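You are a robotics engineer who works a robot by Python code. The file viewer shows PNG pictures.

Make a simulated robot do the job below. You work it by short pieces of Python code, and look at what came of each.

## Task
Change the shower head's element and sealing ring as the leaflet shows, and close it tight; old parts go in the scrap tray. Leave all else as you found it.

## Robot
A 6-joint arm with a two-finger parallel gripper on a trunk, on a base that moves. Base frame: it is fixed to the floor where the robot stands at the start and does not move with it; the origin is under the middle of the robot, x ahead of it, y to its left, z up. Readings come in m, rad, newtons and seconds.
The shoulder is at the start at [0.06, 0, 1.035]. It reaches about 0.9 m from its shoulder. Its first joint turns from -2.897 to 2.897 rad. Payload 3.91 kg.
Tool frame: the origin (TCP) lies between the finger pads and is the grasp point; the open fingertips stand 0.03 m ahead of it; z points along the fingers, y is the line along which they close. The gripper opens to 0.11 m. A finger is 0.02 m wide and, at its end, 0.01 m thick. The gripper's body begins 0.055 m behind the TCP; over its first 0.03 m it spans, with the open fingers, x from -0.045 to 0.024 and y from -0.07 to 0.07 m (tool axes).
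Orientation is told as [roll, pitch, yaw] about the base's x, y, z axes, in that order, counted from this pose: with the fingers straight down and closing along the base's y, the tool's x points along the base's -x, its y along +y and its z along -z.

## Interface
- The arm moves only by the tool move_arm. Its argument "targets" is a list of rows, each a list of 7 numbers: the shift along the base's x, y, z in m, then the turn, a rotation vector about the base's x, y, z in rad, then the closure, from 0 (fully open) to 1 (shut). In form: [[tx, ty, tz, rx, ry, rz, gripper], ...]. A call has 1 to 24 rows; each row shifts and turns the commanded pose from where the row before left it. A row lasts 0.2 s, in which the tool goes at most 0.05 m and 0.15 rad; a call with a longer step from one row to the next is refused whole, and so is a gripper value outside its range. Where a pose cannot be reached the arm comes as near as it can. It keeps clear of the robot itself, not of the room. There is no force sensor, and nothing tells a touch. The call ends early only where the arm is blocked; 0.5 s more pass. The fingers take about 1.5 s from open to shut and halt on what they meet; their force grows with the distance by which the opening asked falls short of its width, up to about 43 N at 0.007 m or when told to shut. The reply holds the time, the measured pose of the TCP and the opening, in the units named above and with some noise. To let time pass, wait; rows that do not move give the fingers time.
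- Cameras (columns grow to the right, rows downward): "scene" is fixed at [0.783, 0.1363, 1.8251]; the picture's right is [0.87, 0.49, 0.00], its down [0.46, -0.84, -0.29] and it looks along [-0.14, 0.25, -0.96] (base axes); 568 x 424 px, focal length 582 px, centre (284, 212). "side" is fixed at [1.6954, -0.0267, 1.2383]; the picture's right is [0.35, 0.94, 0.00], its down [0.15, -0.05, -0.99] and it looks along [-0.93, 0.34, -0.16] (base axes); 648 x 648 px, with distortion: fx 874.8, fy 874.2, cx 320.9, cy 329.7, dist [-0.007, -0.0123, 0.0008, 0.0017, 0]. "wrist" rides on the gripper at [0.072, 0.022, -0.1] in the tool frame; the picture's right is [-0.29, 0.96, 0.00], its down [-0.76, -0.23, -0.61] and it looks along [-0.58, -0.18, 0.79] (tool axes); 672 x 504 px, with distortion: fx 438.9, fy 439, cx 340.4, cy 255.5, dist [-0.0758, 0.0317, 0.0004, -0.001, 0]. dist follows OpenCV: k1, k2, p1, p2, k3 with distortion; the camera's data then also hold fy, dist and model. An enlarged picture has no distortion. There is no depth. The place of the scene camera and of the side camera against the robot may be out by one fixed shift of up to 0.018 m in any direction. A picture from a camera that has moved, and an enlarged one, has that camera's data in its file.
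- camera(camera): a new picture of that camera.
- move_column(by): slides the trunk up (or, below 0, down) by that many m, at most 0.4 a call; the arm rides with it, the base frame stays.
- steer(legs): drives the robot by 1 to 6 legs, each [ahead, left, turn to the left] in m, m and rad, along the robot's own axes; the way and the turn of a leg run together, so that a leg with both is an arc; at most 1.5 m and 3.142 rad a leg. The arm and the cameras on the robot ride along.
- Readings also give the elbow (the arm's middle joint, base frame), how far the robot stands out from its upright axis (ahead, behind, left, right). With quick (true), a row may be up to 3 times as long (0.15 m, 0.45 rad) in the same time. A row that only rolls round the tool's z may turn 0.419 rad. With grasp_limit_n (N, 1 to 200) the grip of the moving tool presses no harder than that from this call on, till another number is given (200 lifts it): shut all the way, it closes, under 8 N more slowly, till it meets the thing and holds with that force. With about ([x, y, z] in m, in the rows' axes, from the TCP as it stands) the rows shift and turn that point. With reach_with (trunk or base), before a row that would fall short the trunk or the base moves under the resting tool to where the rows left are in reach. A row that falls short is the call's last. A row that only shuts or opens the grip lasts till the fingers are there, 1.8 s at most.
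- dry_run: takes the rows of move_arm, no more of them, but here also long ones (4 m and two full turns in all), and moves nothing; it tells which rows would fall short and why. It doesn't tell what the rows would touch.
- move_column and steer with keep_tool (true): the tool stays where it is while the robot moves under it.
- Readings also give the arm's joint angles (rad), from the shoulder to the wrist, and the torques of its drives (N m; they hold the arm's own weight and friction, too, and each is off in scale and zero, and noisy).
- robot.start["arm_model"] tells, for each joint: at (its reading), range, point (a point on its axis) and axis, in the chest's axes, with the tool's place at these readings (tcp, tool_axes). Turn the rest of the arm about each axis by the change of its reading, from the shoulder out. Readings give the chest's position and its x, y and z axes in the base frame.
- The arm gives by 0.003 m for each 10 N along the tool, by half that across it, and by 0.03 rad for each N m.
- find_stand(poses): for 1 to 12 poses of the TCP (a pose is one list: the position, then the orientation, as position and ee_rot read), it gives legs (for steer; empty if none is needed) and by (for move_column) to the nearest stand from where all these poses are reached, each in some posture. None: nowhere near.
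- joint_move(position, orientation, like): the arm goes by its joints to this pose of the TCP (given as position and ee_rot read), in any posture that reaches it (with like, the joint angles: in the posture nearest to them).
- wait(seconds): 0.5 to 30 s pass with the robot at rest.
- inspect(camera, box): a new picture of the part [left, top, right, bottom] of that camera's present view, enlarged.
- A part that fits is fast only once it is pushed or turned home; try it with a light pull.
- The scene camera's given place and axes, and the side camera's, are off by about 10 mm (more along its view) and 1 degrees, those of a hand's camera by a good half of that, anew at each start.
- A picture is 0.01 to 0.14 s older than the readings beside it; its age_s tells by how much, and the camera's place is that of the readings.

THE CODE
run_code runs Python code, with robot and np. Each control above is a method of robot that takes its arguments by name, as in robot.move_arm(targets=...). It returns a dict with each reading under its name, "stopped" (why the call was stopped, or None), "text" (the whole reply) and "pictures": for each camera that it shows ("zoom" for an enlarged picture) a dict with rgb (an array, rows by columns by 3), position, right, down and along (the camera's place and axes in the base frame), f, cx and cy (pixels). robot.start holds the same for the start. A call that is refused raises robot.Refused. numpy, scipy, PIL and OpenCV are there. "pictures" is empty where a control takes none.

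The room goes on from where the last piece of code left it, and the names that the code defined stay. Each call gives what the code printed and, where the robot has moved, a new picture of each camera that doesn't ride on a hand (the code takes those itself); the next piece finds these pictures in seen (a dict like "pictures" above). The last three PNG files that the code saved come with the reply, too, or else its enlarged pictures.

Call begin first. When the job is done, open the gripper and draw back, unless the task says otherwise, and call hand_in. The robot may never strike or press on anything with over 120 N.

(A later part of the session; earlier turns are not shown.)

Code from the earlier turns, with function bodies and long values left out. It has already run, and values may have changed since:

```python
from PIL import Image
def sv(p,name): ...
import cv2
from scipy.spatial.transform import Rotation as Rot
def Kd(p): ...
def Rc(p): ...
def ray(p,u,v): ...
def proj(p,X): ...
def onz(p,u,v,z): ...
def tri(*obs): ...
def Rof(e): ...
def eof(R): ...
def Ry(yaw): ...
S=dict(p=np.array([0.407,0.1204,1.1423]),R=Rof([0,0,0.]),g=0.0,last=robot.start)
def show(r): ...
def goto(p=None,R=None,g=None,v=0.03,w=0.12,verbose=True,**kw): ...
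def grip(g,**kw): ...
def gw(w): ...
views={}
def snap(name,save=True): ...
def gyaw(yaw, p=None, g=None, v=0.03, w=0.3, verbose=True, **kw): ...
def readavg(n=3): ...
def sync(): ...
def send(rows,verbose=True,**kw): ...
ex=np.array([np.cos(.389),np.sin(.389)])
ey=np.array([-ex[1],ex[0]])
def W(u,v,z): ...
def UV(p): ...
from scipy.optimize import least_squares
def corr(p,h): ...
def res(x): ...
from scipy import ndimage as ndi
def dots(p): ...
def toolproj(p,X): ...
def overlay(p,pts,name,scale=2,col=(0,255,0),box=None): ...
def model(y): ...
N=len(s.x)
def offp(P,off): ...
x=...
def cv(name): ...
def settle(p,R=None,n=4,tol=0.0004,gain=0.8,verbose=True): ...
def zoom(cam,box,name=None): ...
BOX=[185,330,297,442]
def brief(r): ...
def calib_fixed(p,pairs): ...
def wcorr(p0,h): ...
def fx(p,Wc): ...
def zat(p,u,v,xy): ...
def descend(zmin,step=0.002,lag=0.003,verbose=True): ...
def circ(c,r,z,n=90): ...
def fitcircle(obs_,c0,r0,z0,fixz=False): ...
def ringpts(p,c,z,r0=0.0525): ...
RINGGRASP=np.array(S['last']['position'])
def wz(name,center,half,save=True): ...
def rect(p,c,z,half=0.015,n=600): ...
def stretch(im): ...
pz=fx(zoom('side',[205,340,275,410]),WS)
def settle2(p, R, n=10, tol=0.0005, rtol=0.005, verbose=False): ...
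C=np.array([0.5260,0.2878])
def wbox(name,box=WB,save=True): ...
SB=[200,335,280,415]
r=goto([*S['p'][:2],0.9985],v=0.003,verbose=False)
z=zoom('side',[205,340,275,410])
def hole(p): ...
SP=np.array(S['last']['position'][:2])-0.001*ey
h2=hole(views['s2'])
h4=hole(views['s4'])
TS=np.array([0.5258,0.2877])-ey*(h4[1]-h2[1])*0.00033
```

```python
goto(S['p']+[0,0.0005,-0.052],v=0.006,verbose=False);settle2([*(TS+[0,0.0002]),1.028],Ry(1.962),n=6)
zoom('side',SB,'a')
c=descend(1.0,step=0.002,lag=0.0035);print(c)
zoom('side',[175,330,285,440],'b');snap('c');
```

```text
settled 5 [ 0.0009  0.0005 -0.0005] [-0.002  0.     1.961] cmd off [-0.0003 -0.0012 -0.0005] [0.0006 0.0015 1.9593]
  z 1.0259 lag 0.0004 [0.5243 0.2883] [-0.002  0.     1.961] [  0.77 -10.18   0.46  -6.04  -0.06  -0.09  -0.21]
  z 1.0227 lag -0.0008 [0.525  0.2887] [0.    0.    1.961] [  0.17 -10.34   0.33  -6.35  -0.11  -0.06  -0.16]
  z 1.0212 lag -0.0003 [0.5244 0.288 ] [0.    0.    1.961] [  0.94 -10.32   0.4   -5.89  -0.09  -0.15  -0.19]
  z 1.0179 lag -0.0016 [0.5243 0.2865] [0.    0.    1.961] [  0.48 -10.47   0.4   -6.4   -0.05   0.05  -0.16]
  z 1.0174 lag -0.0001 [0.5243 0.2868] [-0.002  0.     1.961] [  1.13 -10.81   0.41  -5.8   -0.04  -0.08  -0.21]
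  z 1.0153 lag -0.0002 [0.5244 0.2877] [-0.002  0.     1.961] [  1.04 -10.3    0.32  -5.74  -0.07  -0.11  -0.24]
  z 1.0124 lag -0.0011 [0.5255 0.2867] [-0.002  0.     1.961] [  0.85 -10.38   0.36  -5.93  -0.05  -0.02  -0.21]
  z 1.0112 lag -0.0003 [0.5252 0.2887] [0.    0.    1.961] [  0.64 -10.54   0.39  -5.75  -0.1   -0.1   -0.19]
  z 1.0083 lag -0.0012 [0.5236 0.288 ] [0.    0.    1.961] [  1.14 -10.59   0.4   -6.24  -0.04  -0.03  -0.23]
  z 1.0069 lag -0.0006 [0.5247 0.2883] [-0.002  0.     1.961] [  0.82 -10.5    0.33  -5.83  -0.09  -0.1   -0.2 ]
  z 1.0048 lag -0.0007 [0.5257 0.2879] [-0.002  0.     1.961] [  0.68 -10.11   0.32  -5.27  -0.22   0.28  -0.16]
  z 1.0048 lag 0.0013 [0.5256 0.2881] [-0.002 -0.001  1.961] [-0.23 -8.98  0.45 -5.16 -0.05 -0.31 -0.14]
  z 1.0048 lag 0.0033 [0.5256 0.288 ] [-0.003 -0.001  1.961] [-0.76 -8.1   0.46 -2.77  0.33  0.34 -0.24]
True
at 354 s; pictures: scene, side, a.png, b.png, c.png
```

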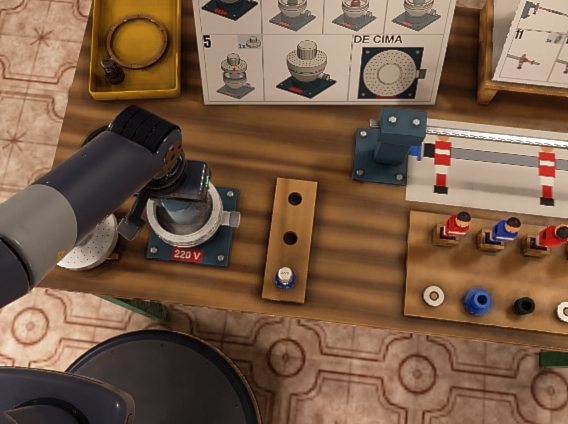

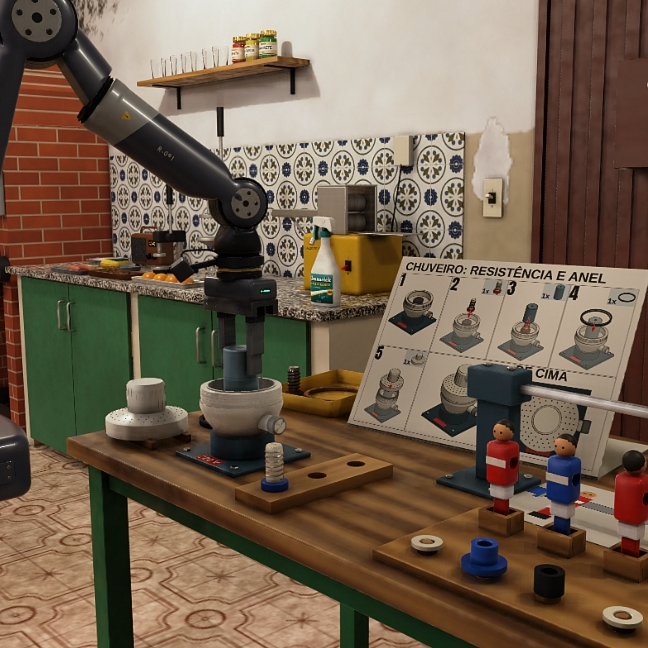

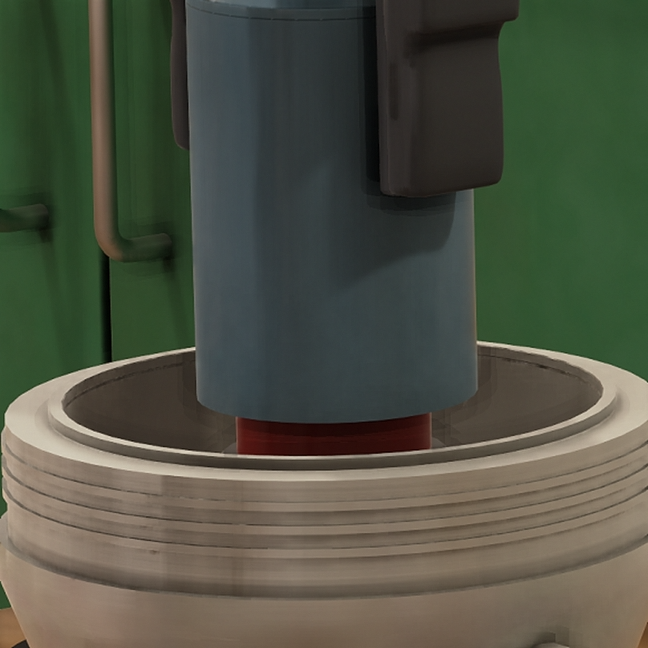

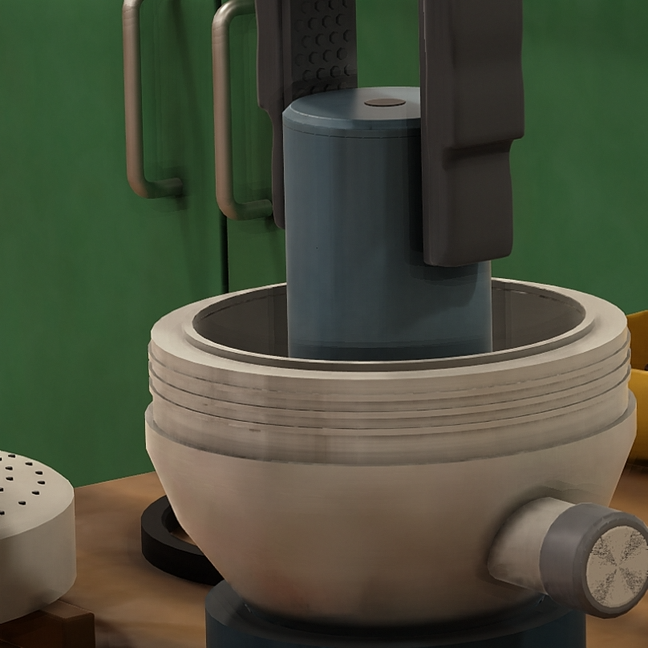

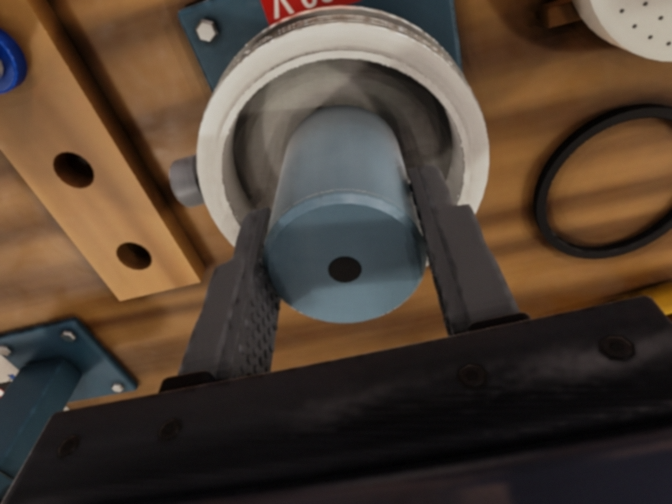

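```python
send([[0,0,0.003,0,0,0,1]],verbose=False)
grip(gw(0.07),verbose=False)
goto(S['p']+[0,0,0.075],v=0.02,verbose=False)
S['yaw']=1.96
RC=np.array([0.3345,0.3262]);G2=RC+0.053*ey
gyaw(3.53,[*G2,1.08],verbose=False)
goto([*G2,0.95],g=gw(0.022),v=0.02,verbose=False);grip(gw(0.022),verbose=False);settle2([*G2,0.95],Ry(3.53),n=4,tol=0.001)
p=snap('r0',save=False);p=cv('r0')
overlay(p,proj(p,np.vstack([circ(RC,0.057,0.859),circ(RC,0.050,0.859)])),'a.png',scale=2)
```

```text
settled 3 [-0.0007  0.0009  0.0002] [ 0.     0.007 -2.755] cmd off [ 0.0002 -0.0009  0.0018] [-0.0012  0.0051 -2.7583]
at 363 s; pictures: scene, side, a.png
```

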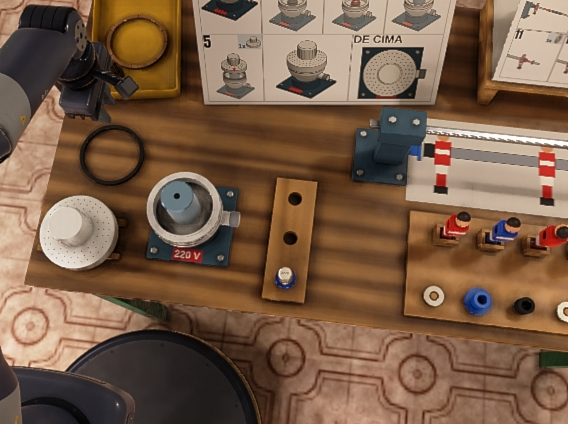

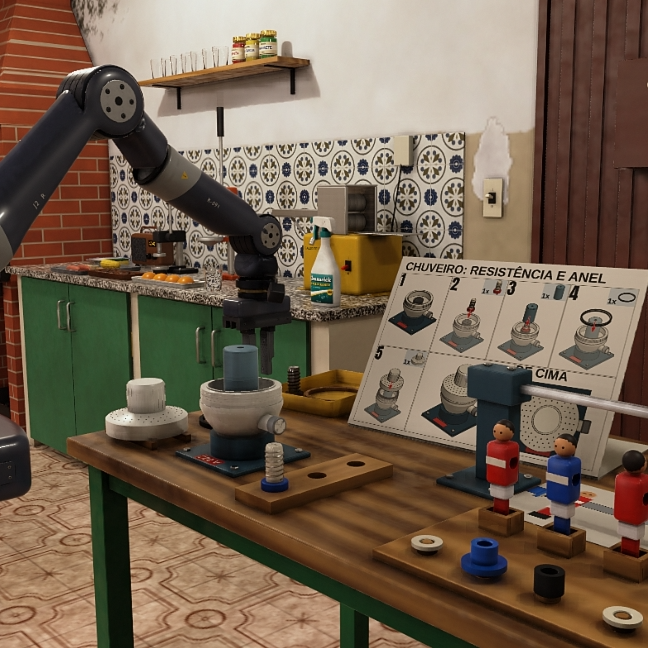

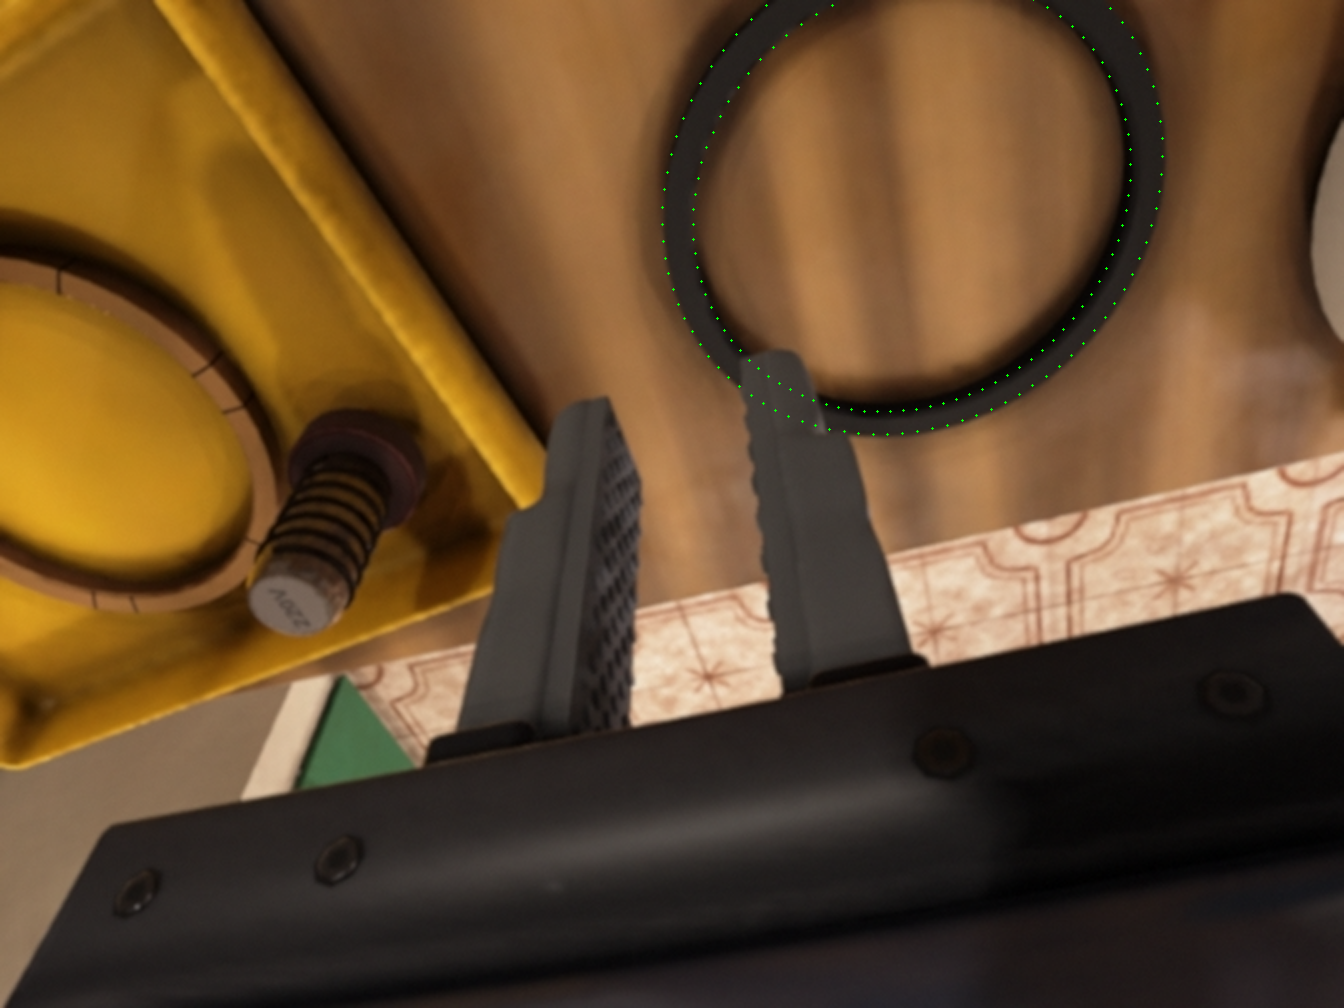

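```python
goto(S['p']+[0,0,-0.055],v=0.012,verbose=False)
goto(S['p']+[0,0,-0.01],v=0.004,verbose=False)
settle2([*G2,0.8848],Ry(3.53),n=8,tol=0.0006)
snap('r1',save=False)
r=grip(1.0,grasp_limit_n=25);NR=np.array(r['position']);snap('r2',save=False)
r=goto(S['p']+[0,0,0.02],v=0.004,verbose=False);brief(r);snap('r3',save=False)
def crop(n,s=2): return cv2.resize(np.asarray(views[n]['rgb']).astype(np.uint8)[0:330,290:672],None,fx=s,fy=s,interpolation=cv2.INTER_CUBIC)
Image.fromarray(np.hstack([crop('ringref'),crop('r3')])).save('a.png')
```

```text
settled 7 [-0.0018  0.0003  0.0003] [ 0.007 -0.001 -2.75 ] cmd off [ 0.0001 -0.0009  0.0021] [ 0.0033  0.0051 -2.7557]
t 371.1 pos [0.3135 0.375  0.8848] rot [ 0.005 -0.002 -2.748] w 0.0055 stop None 
   q [-0.038  1.031  0.     1.18   0.     0.934 -1.552] tq [  0.65 -15.47   0.43  -5.98  -0.12   0.    -0.19]
yaw 3.53 pos [0.3131 0.3751 0.9056] rot [ 0.005 -0.002 -2.748] w 0.0055 cmd [0.3145 0.3743 0.9069] tq [  0.38 -16.11   0.37  -5.82  -0.12  -0.1   -0.15]
at 373 s; pictures: scene, side, a.png
```

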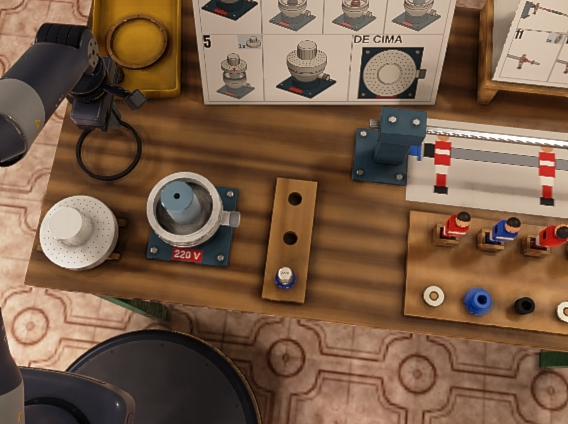

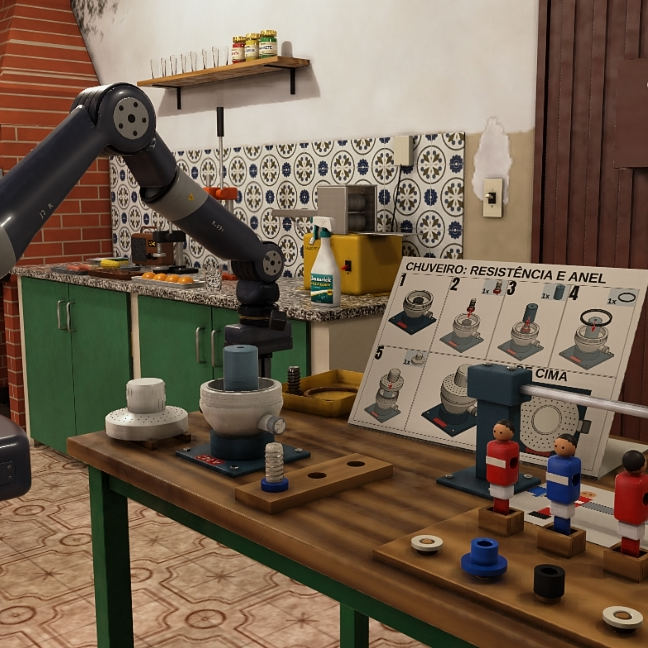

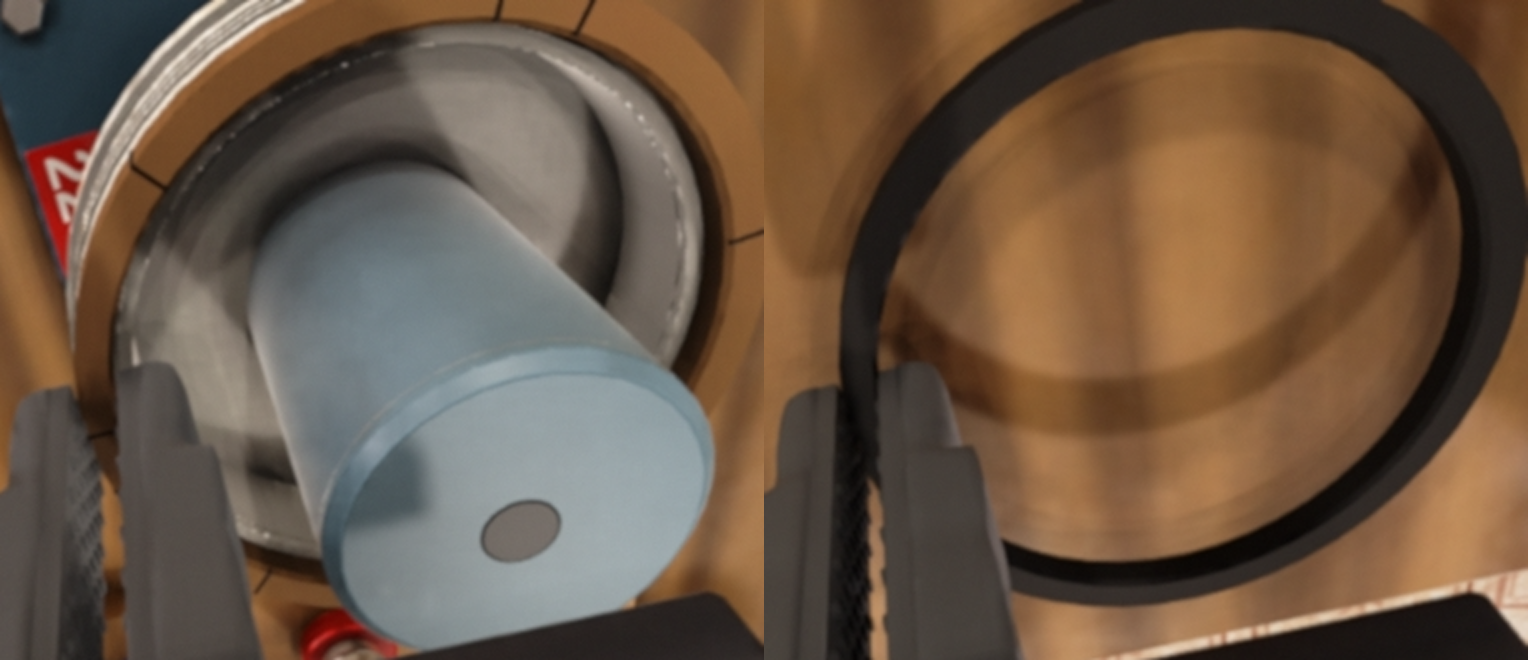

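```python
def ringfit(p,x0,ri=0.05,ro=0.057,h=0.0098,thr=None,excl=None):
    g=np.asarray(p['rgb']).astype(float)[...,0];Rt=Rof(p['rot'])
    cam=Rt.T@(p['position']-p['tcp'])
    def pts(y,a,r,dz):
        X=np.c_[r*np.cos(a),r*np.sin(a),np.full(len(a),dz)]
        return Rot.from_rotvec([y[3],y[4],0]).apply(X)+y[:3]
    A=np.linspace(0,2*np.pi,120,endpoint=False);y=np.array(x0,float)
    for it in range(3):
        ob=[]
        for a in A:
            n=np.array([np.cos(a),np.sin(a)]);P=y[:2]+0.0535*n
            facing=(cam[:2]-P)@n>0
            for r,dz,sg in [(ro,h if facing else 0,1),(ri,0 if facing else h,-1)]:
                rs=r+sg*np.linspace(-0.003,0.003,41)
                uv=toolproj(p,np.vstack([pts(y,np.array([a]),q,dz) for q in rs]))
                if uv.min()<1 or uv[:,0].max()>670 or ((uv[:,0]<432)&(uv[:,1]>175)).any(): continue
                v=ndi.map_coordinates(g,[uv[:,1],uv[:,0]],order=1)
                if v[:4].mean()>65 or v[-4:].mean()<95: continue
                k=np.argmax(np.gradient(ndi.gaussian_filter1d(v,1.5)));ob.append((r,dz,uv[k]))
        def f(y):
            out=[];Rr=Rot.from_rotvec([y[3],y[4],0]).as_matrix()
            for r,dz,uv in ob:
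                o,w=ray(p,*uv);o=Rr.T@(Rt.T@(o-p['tcp'])-y[:3]);w=Rr.T@Rt.T@w
                Q=o+w*(dz-o[2])/w[2];out.append(np.linalg.norm(Q[:2])-r)
            return np.array(out)*1000
        s=least_squares(f,y,x_scale=0.001,loss='soft_l1',f_scale=0.2);y=s.x
    print(len(ob),y,np.median(np.abs(s.fun)));return y
for n in ['r1','r2','r3']: yr=ringfit(cv(n),[0,0.053,0.027,0,0])
goto([*S['p'][:2],1.08],v=0.015,verbose=False)
gyaw(0.389,[*RINGGRASP[:2],1.08],v=0.015,w=0.1,verbose=False)
zoom('side',[165,300,305,440],'a');snap('r4');
```

```text
93 [0.0013 0.0545 0.0244 0.0262 0.0224] 0.4152408454351289
95 [0.0009 0.0526 0.0226 0.015  0.0324] 0.45974621791214365
101 [ 0.0018  0.054   0.0265  0.0055 -0.0091] 0.15937829456861424
at 383 s; pictures: scene, side, a.png, r4.png
```

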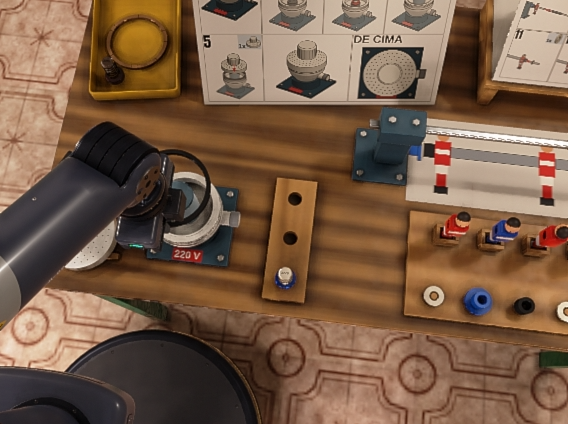

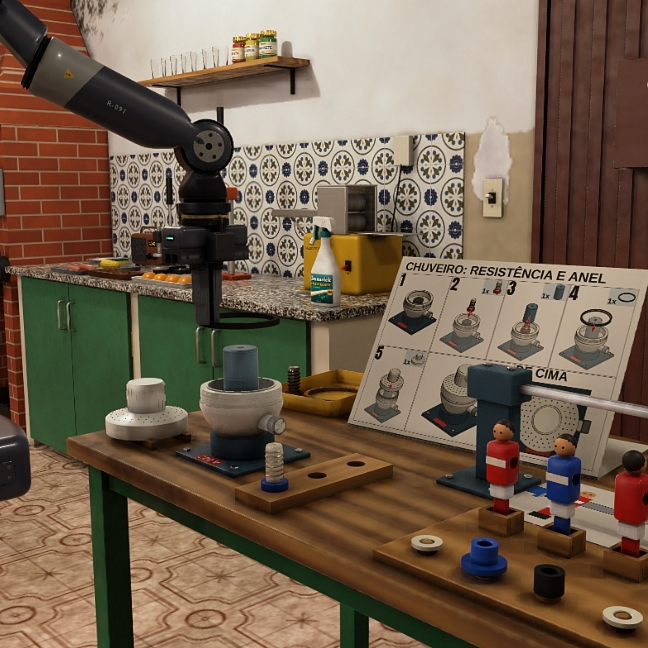

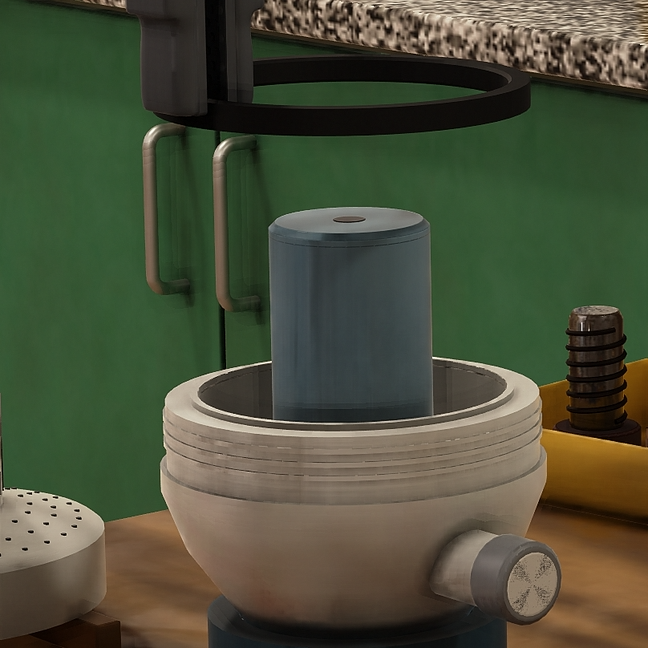

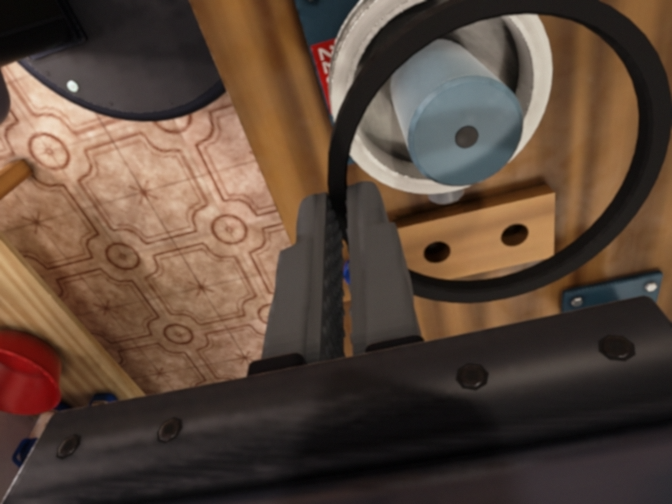

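```python
TR=RINGGRASP[:2]+0.0003*ex
goto([*TR,1.0],v=0.008,verbose=False)
settle2([*TR,0.996],Rof([-0.004,0.002,0.387]),n=8)
zoom('side',[175,330,285,440],'a');snap('r5',save=False)
p=cv('r5');print('sleeve top',onz(p,543,246,1.0105))
Image.fromarray(np.hstack([crop('ringref'),crop('r5')])).save('b.png')
```

```text
settled 7 [0.0005 0.0007 0.0004] [-0.002  0.005  0.391] cmd off [0.0021 0.0012 0.0022] [-0.0048  0.0053  0.3804]
sleeve top [0.5284 0.2896 1.0105]
at 389 s; pictures: scene, side, a.png, b.png
```

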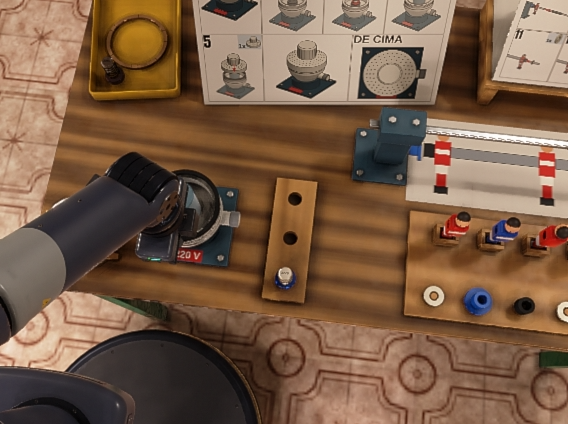

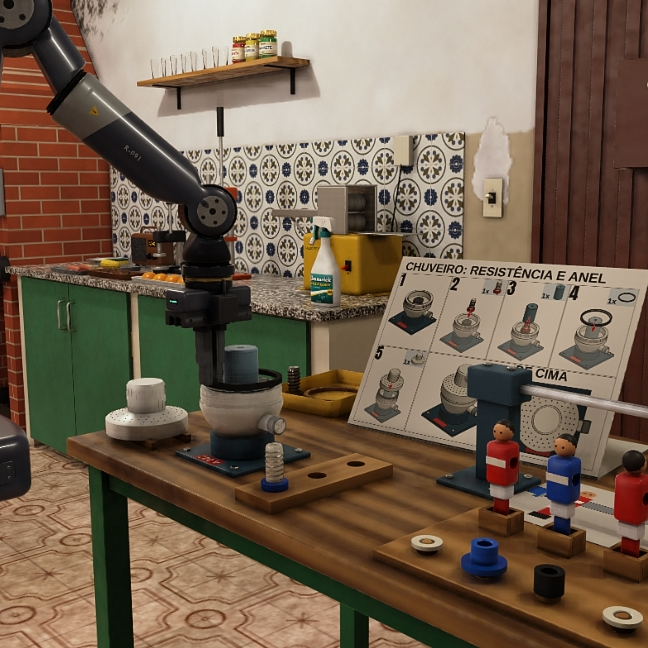

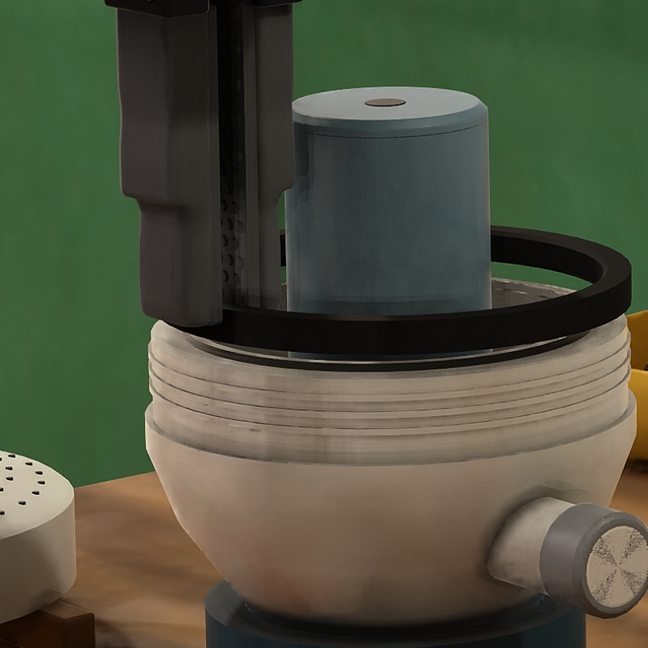

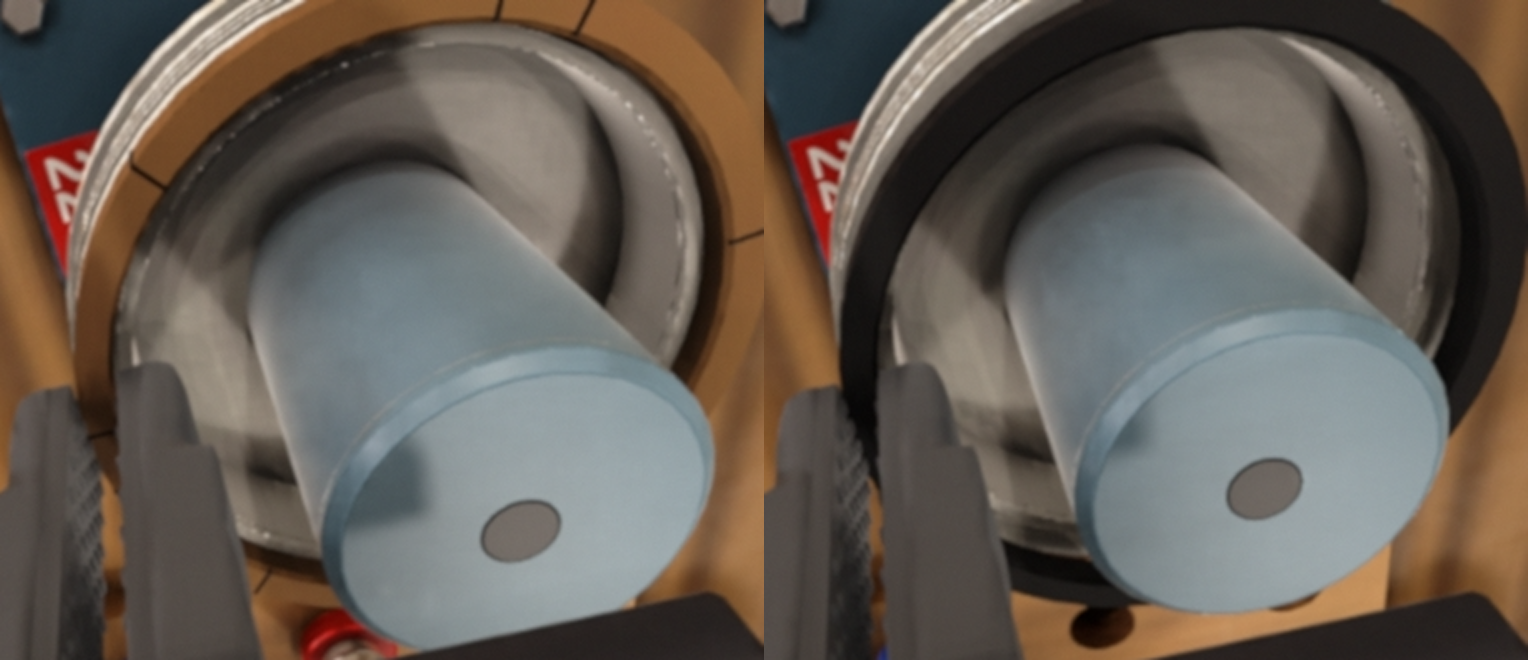

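```python
TR=RINGGRASP[:2]
send([[-0.0007,-0.0007,-0.003,0,0,0,1]],verbose=False)
settle2([*TR,0.9932],Rof([-0.004,0.002,0.387]),n=12,tol=0.0005,rtol=0.008)
c=descend(0.986,step=0.0025,lag=0.0028);print(c)
zoom('side',[175,330,285,440],'a');snap('r6',save=False)
Image.fromarray(np.hstack([crop('ringref'),crop('r6')])).save('b.png')
```

```text
settled 6 [-0.0004 -0.0003 -0.0007] [-0.003 -0.001  0.386] cmd off [0.0021 0.0006 0.0015] [-0.0075  0.0053  0.3771]
  z 0.9910 lag 0.0010 [0.5464 0.2387] [-0.002 -0.001  0.386] [ 0.3  -9.01  0.4  -5.66 -0.16  0.   -0.18]
  z 0.9882 lag 0.0007 [0.5457 0.238 ] [-0.002 -0.001  0.388] [ 1.53 -7.32  0.38 -4.05 -0.03 -0.03 -0.21]
  z 0.9882 lag 0.0032 [0.5457 0.2379] [-0.001  0.001  0.388] [ 1.51 -5.7   0.42 -2.89 -0.08 -0.24 -0.2 ]
True
at 395 s; pictures: scene, side, a.png, b.png
```

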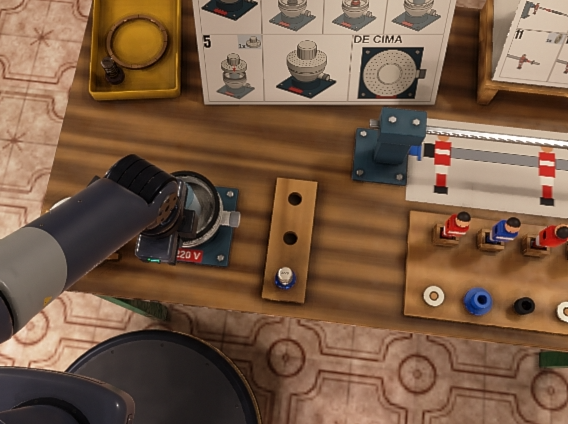

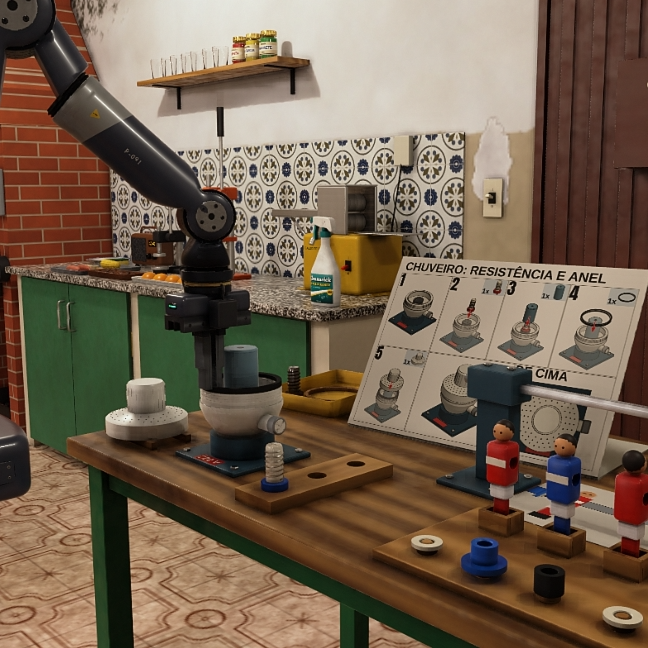

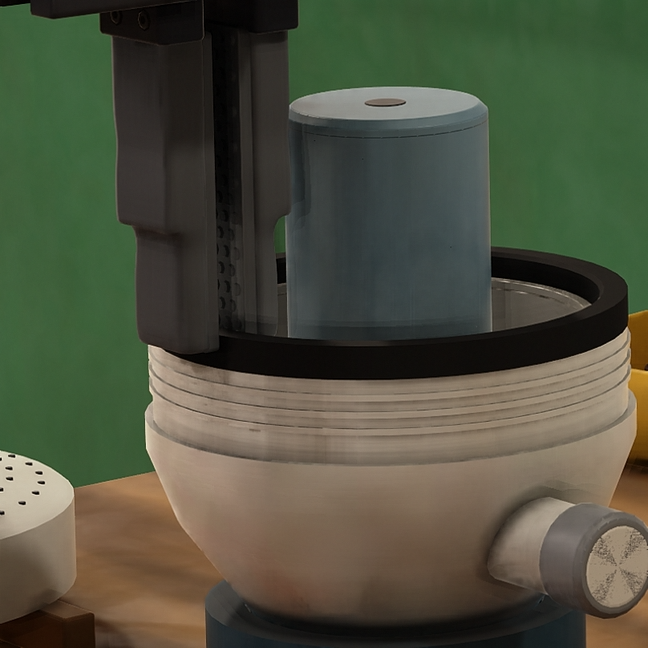

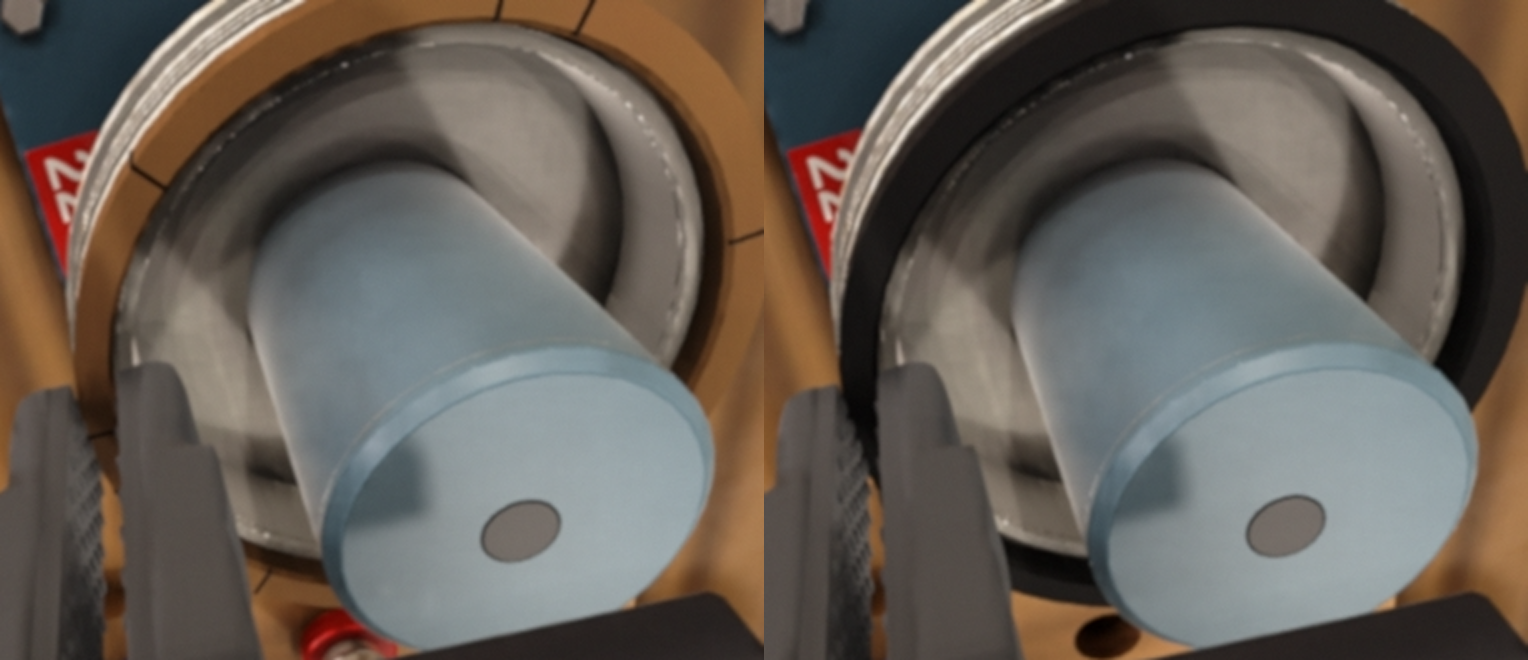

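```python
send([[0,0,0.003,0,0,0,1]],verbose=False)
grip(gw(0.018),verbose=False)
goto(S['p']+[0,0,0.015],v=0.005,verbose=False)
r=goto(S['p']+[0,0,0.08],v=0.015,verbose=False);print(np.array(r['position'])-S['p'])
S['p']-=[0.0018,0.0006,0.0015]
gyaw(1.12,[0.515,0.27,1.085],g=gw(0.085))
zoom('side',[175,330,285,440],'a');wz('b',[*C,0.97],115);
```

```text
[-0.0027 -0.0019 -0.0024]
t 400.0 pos [0.514  0.2691 1.0839] rot [-0.012  0.004  1.115] w 0.0851 stop None 
   q [ 0.323  0.367  0.     1.62  -0.009  1.162  0.511] tq [ 1.13 -9.46  0.43 -6.54 -0.03 -0.09 -0.14]
at 400 s; pictures: scene, side, a.png, b.png
```

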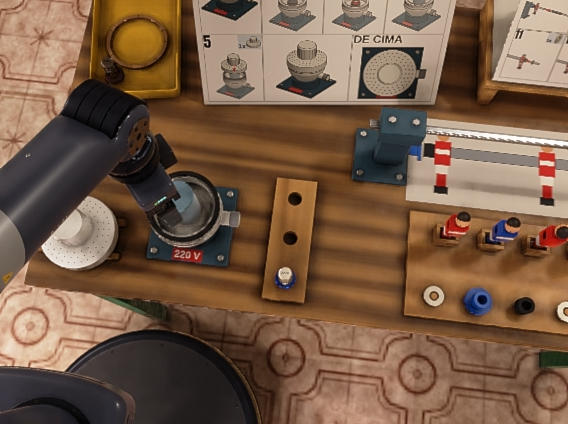

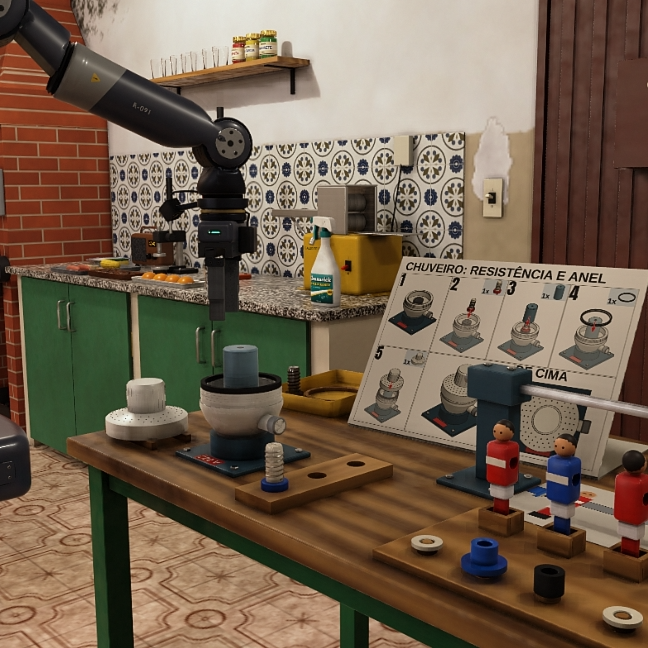

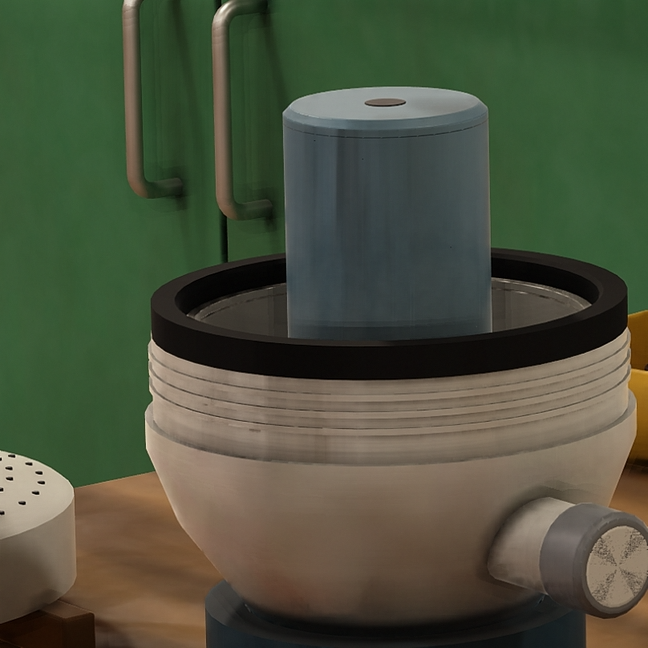

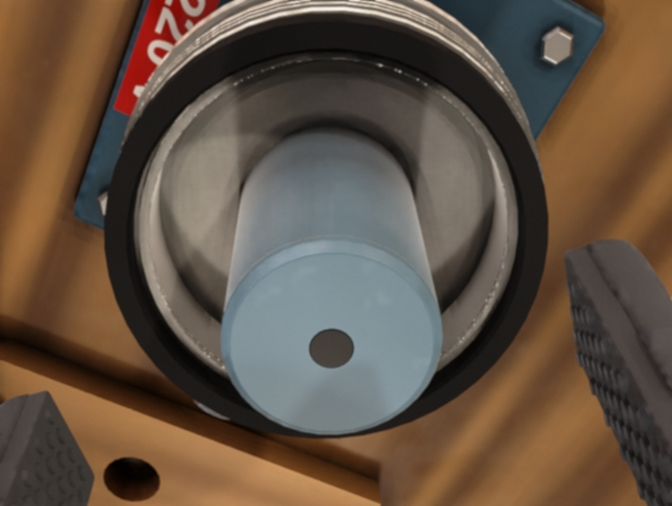

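```python
PAT=model(x[N:]).copy();PAT[:,:2]-=x[N:N+2];PAT[:,2]-=0.972
def coverfit(p,c0,z0,rt=None):
    d=dots(p);P=np.array([onz(p,*q,z0) for q in d]);rr=np.linalg.norm(P[:,:2]-c0,axis=1);d=d[(rr>0.034)&(rr<0.059)]
    def M(y): return Rot.from_rotvec([0,0,y[3]]).apply(PAT)+y[:3]
    best=[]
    for a in np.arange(0,np.pi,0.02):
        uv=proj(p,M(np.r_[c0,z0,a]));dd=np.linalg.norm(d[:,None]-uv[None],axis=2).min(1);best.append((np.mean(np.minimum(dd,10)),a))
    out=[]
    for _,a in sorted(best)[:8]:
        y=np.r_[c0,z0,a]
        for thr in (10,5,3):
            D_=np.linalg.norm(d[:,None]-proj(p,M(y))[None],axis=2);j=D_.argmin(1);k=D_.min(1)<thr
            if k.sum()<6: break
            y=least_squares(lambda y:(proj(p,M(y)[j[k]])-d[k]).ravel(),y,x_scale=[.001,.001,.001,.02],loss='soft_l1').x
        D_=np.linalg.norm(d[:,None]-proj(p,M(y))[None],axis=2).min(1);out.append((np.mean(np.minimum(D_,3)),y,(D_<1.5).sum(),len(d)))
    o=min(out,key=lambda t:t[0]);y=o[1]
    print('cover',y,'err %.2f'%o[0],o[2],o[3],'in tool',Rof(p['rot']).T@(y[:3]-p['tcp']));return y
for n,z0 in [('k1',0.972),('k2',0.9724),('k3',0.9757),('k4',0.9794),('k5',0.986)]: coverfit(cv(n),views[n]['tcp'][:2],z0)
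goto([*S['p'][:2],1.09],Ry(1.12),verbose=False)
Hc=np.array([0.3712,0.176])
gyaw(4.5,[*Hc,1.09],verbose=False)
goto([*Hc,0.99],v=0.02,verbose=False);settle2([*Hc,0.99],Ry(4.5),n=5,tol=0.001)
snap('c0');yc=coverfit(cv('c0'),Hc,0.891)
```

```text
cover [0.5276 0.2867 0.9727 3.1398] err 0.26 43 45 in tool [-0.0013 -0.0001  0.0403]
cover [0.5263 0.2872 0.9731 0.6043] err 0.35 42 45 in tool [-0.0012  0.      0.0402]
cover [0.5262 0.2879 0.9756 2.662 ] err 0.40 42 46 in tool [ 0.0005 -0.0003  0.0406]
cover [0.5268 0.2873 0.979  2.1768] err 0.26 41 43 in tool [0.0004 0.0005 0.0414]
cover [0.5288 0.2891 0.9866 0.1519] err 0.31 40 42 in tool [-0.0016 -0.001   0.0402]
settled 2 [-0.0002  0.0004 -0.0002] [ 0.004 -0.001 -1.78 ] cmd off [0.0024 0.003  0.0004] [-0.0021 -0.     -1.7881]
cover [0.3705 0.1769 0.8899 0.1601] err 0.34 56 61 in tool [ 0.0005 -0.001   0.0999]
at 409 s; pictures: scene, side, c0.png
```

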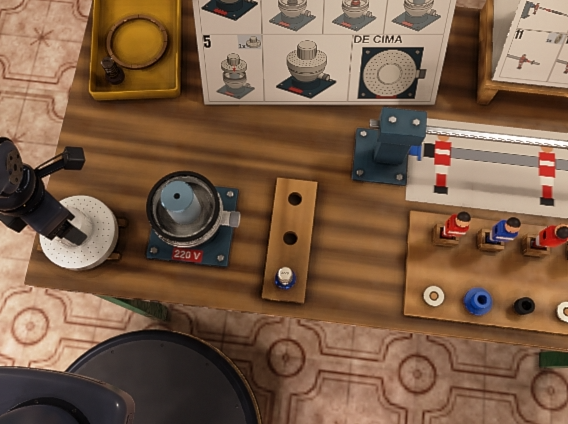

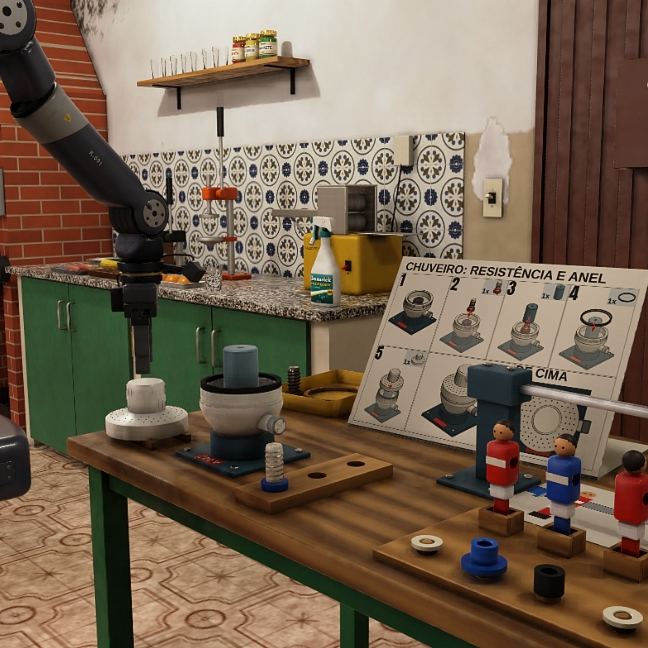

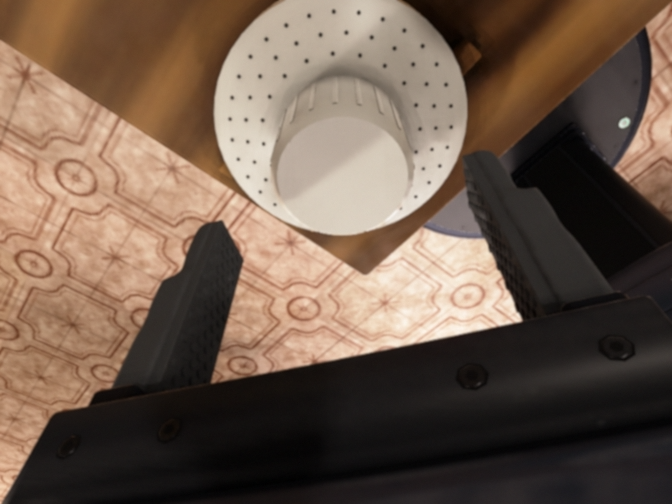

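```python
S['p']-=[0.0022,0.0025,0]
Hc=np.array([0.3708,0.1766])
goto([*Hc,0.9315],v=0.012,verbose=False);settle2([*Hc,0.9312],Ry(4.5),n=6)
grip(1.0,grasp_limit_n=10,verbose=False);grip(1.0,grasp_limit_n=200)
goto(S['p']+[0,0,0.015],v=0.004,verbose=False)
goto([*S['p'][:2],1.11],v=0.025,verbose=False)
C=np.array([0.5259,0.2877])
goto([*C,1.11],v=0.02,verbose=False);settle2([*C,1.105],Ry(4.5),n=5)
snap('c1');yc=coverfit(cv('c1'),C,1.064)
zoom('side',[170,270,330,450],'a');
```

```text
settled 4 [ 0.0003  0.0003 -0.0002] [-0.003  0.    -1.783] cmd off [-0.0002 -0.0019  0.0015] [-0.0027  0.0045 -1.7946]
t 416.0 pos [0.3711 0.1768 0.9309] rot [ 0.     0.003 -1.782] w 0.0558 stop None 
   q [-0.117  0.565  0.     1.948 -0.003  0.625 -2.435] tq [ 0.58 -9.3   0.27 -3.96 -0.17  0.09 -0.14]
settled 4 [-0.0004 -0.0001  0.0002] [-0.002  0.001 -1.784] cmd off [-0.001  -0.0011  0.0027] [-0.0003  0.0033 -1.7936]
cover [0.5254 0.2908 1.0664 0.165 ] err 0.46 43 47 in tool [ 0.003  -0.0007  0.0388]
at 424 s; pictures: scene, side, c1.png, a.png
```

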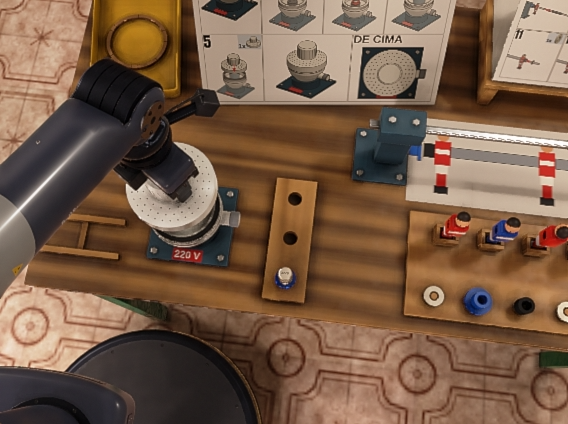

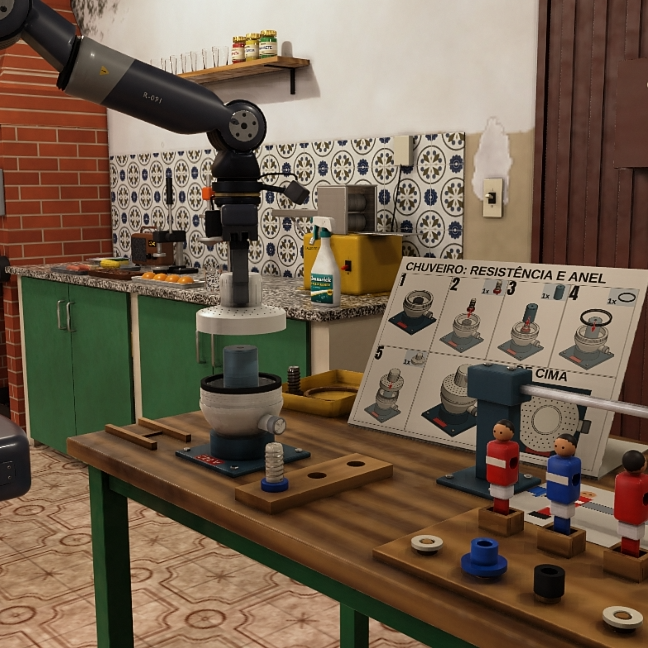

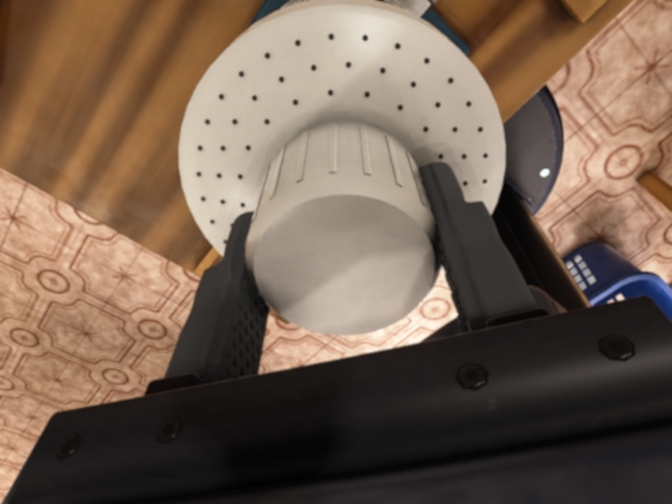

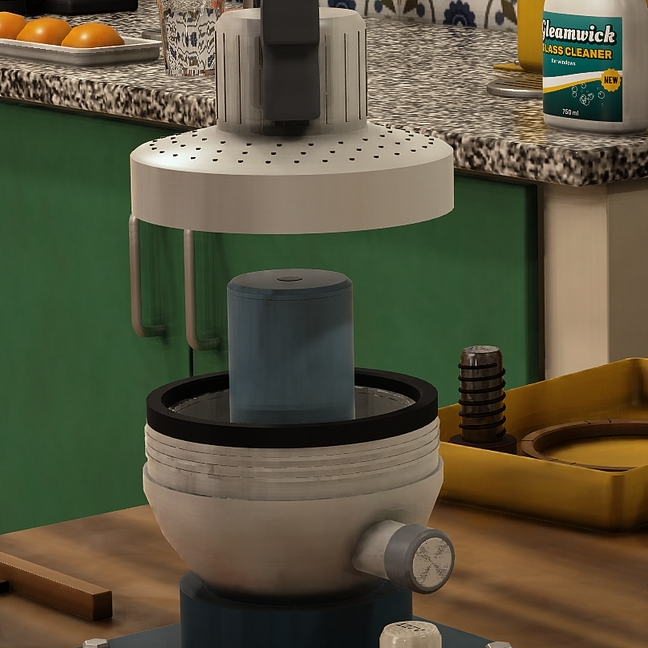

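```python
TC=np.array([0.5259,0.2855])
goto(S['p']+[0.0003,-0.0022,-0.015],v=0.006,verbose=False)
settle2([*TC,1.088],Ry(4.5),n=4,tol=0.0008)
goto(S['p']+[0,0,-0.048],v=0.006,verbose=False)
settle2([*TC,1.039],Ry(4.5),n=8)
snap('c2');yc=coverfit(cv('c2'),C,0.999)
zoom('side',BOX,'a');zoom('scene',[135,155,245,255],'b');
```

```text
settled 1 [0.0003 0.0004 0.0007] [-0.002  0.001 -1.784] cmd off [-0.0011 -0.0011  0.0029] [ 0.0003  0.003  -1.7934]
settled 7 [-0.0007  0.0006  0.0006] [ 0.     0.    -1.783] cmd off [ 0.0003 -0.0015  0.0001] [ 0.0012  0.0033 -1.7926]
cover [0.5262 0.2879 0.999  0.1644] err 0.40 43 46 in tool [0.0019 0.0006 0.0406]
at 431 s; pictures: scene, side, c2.png, a.png, b.png
```

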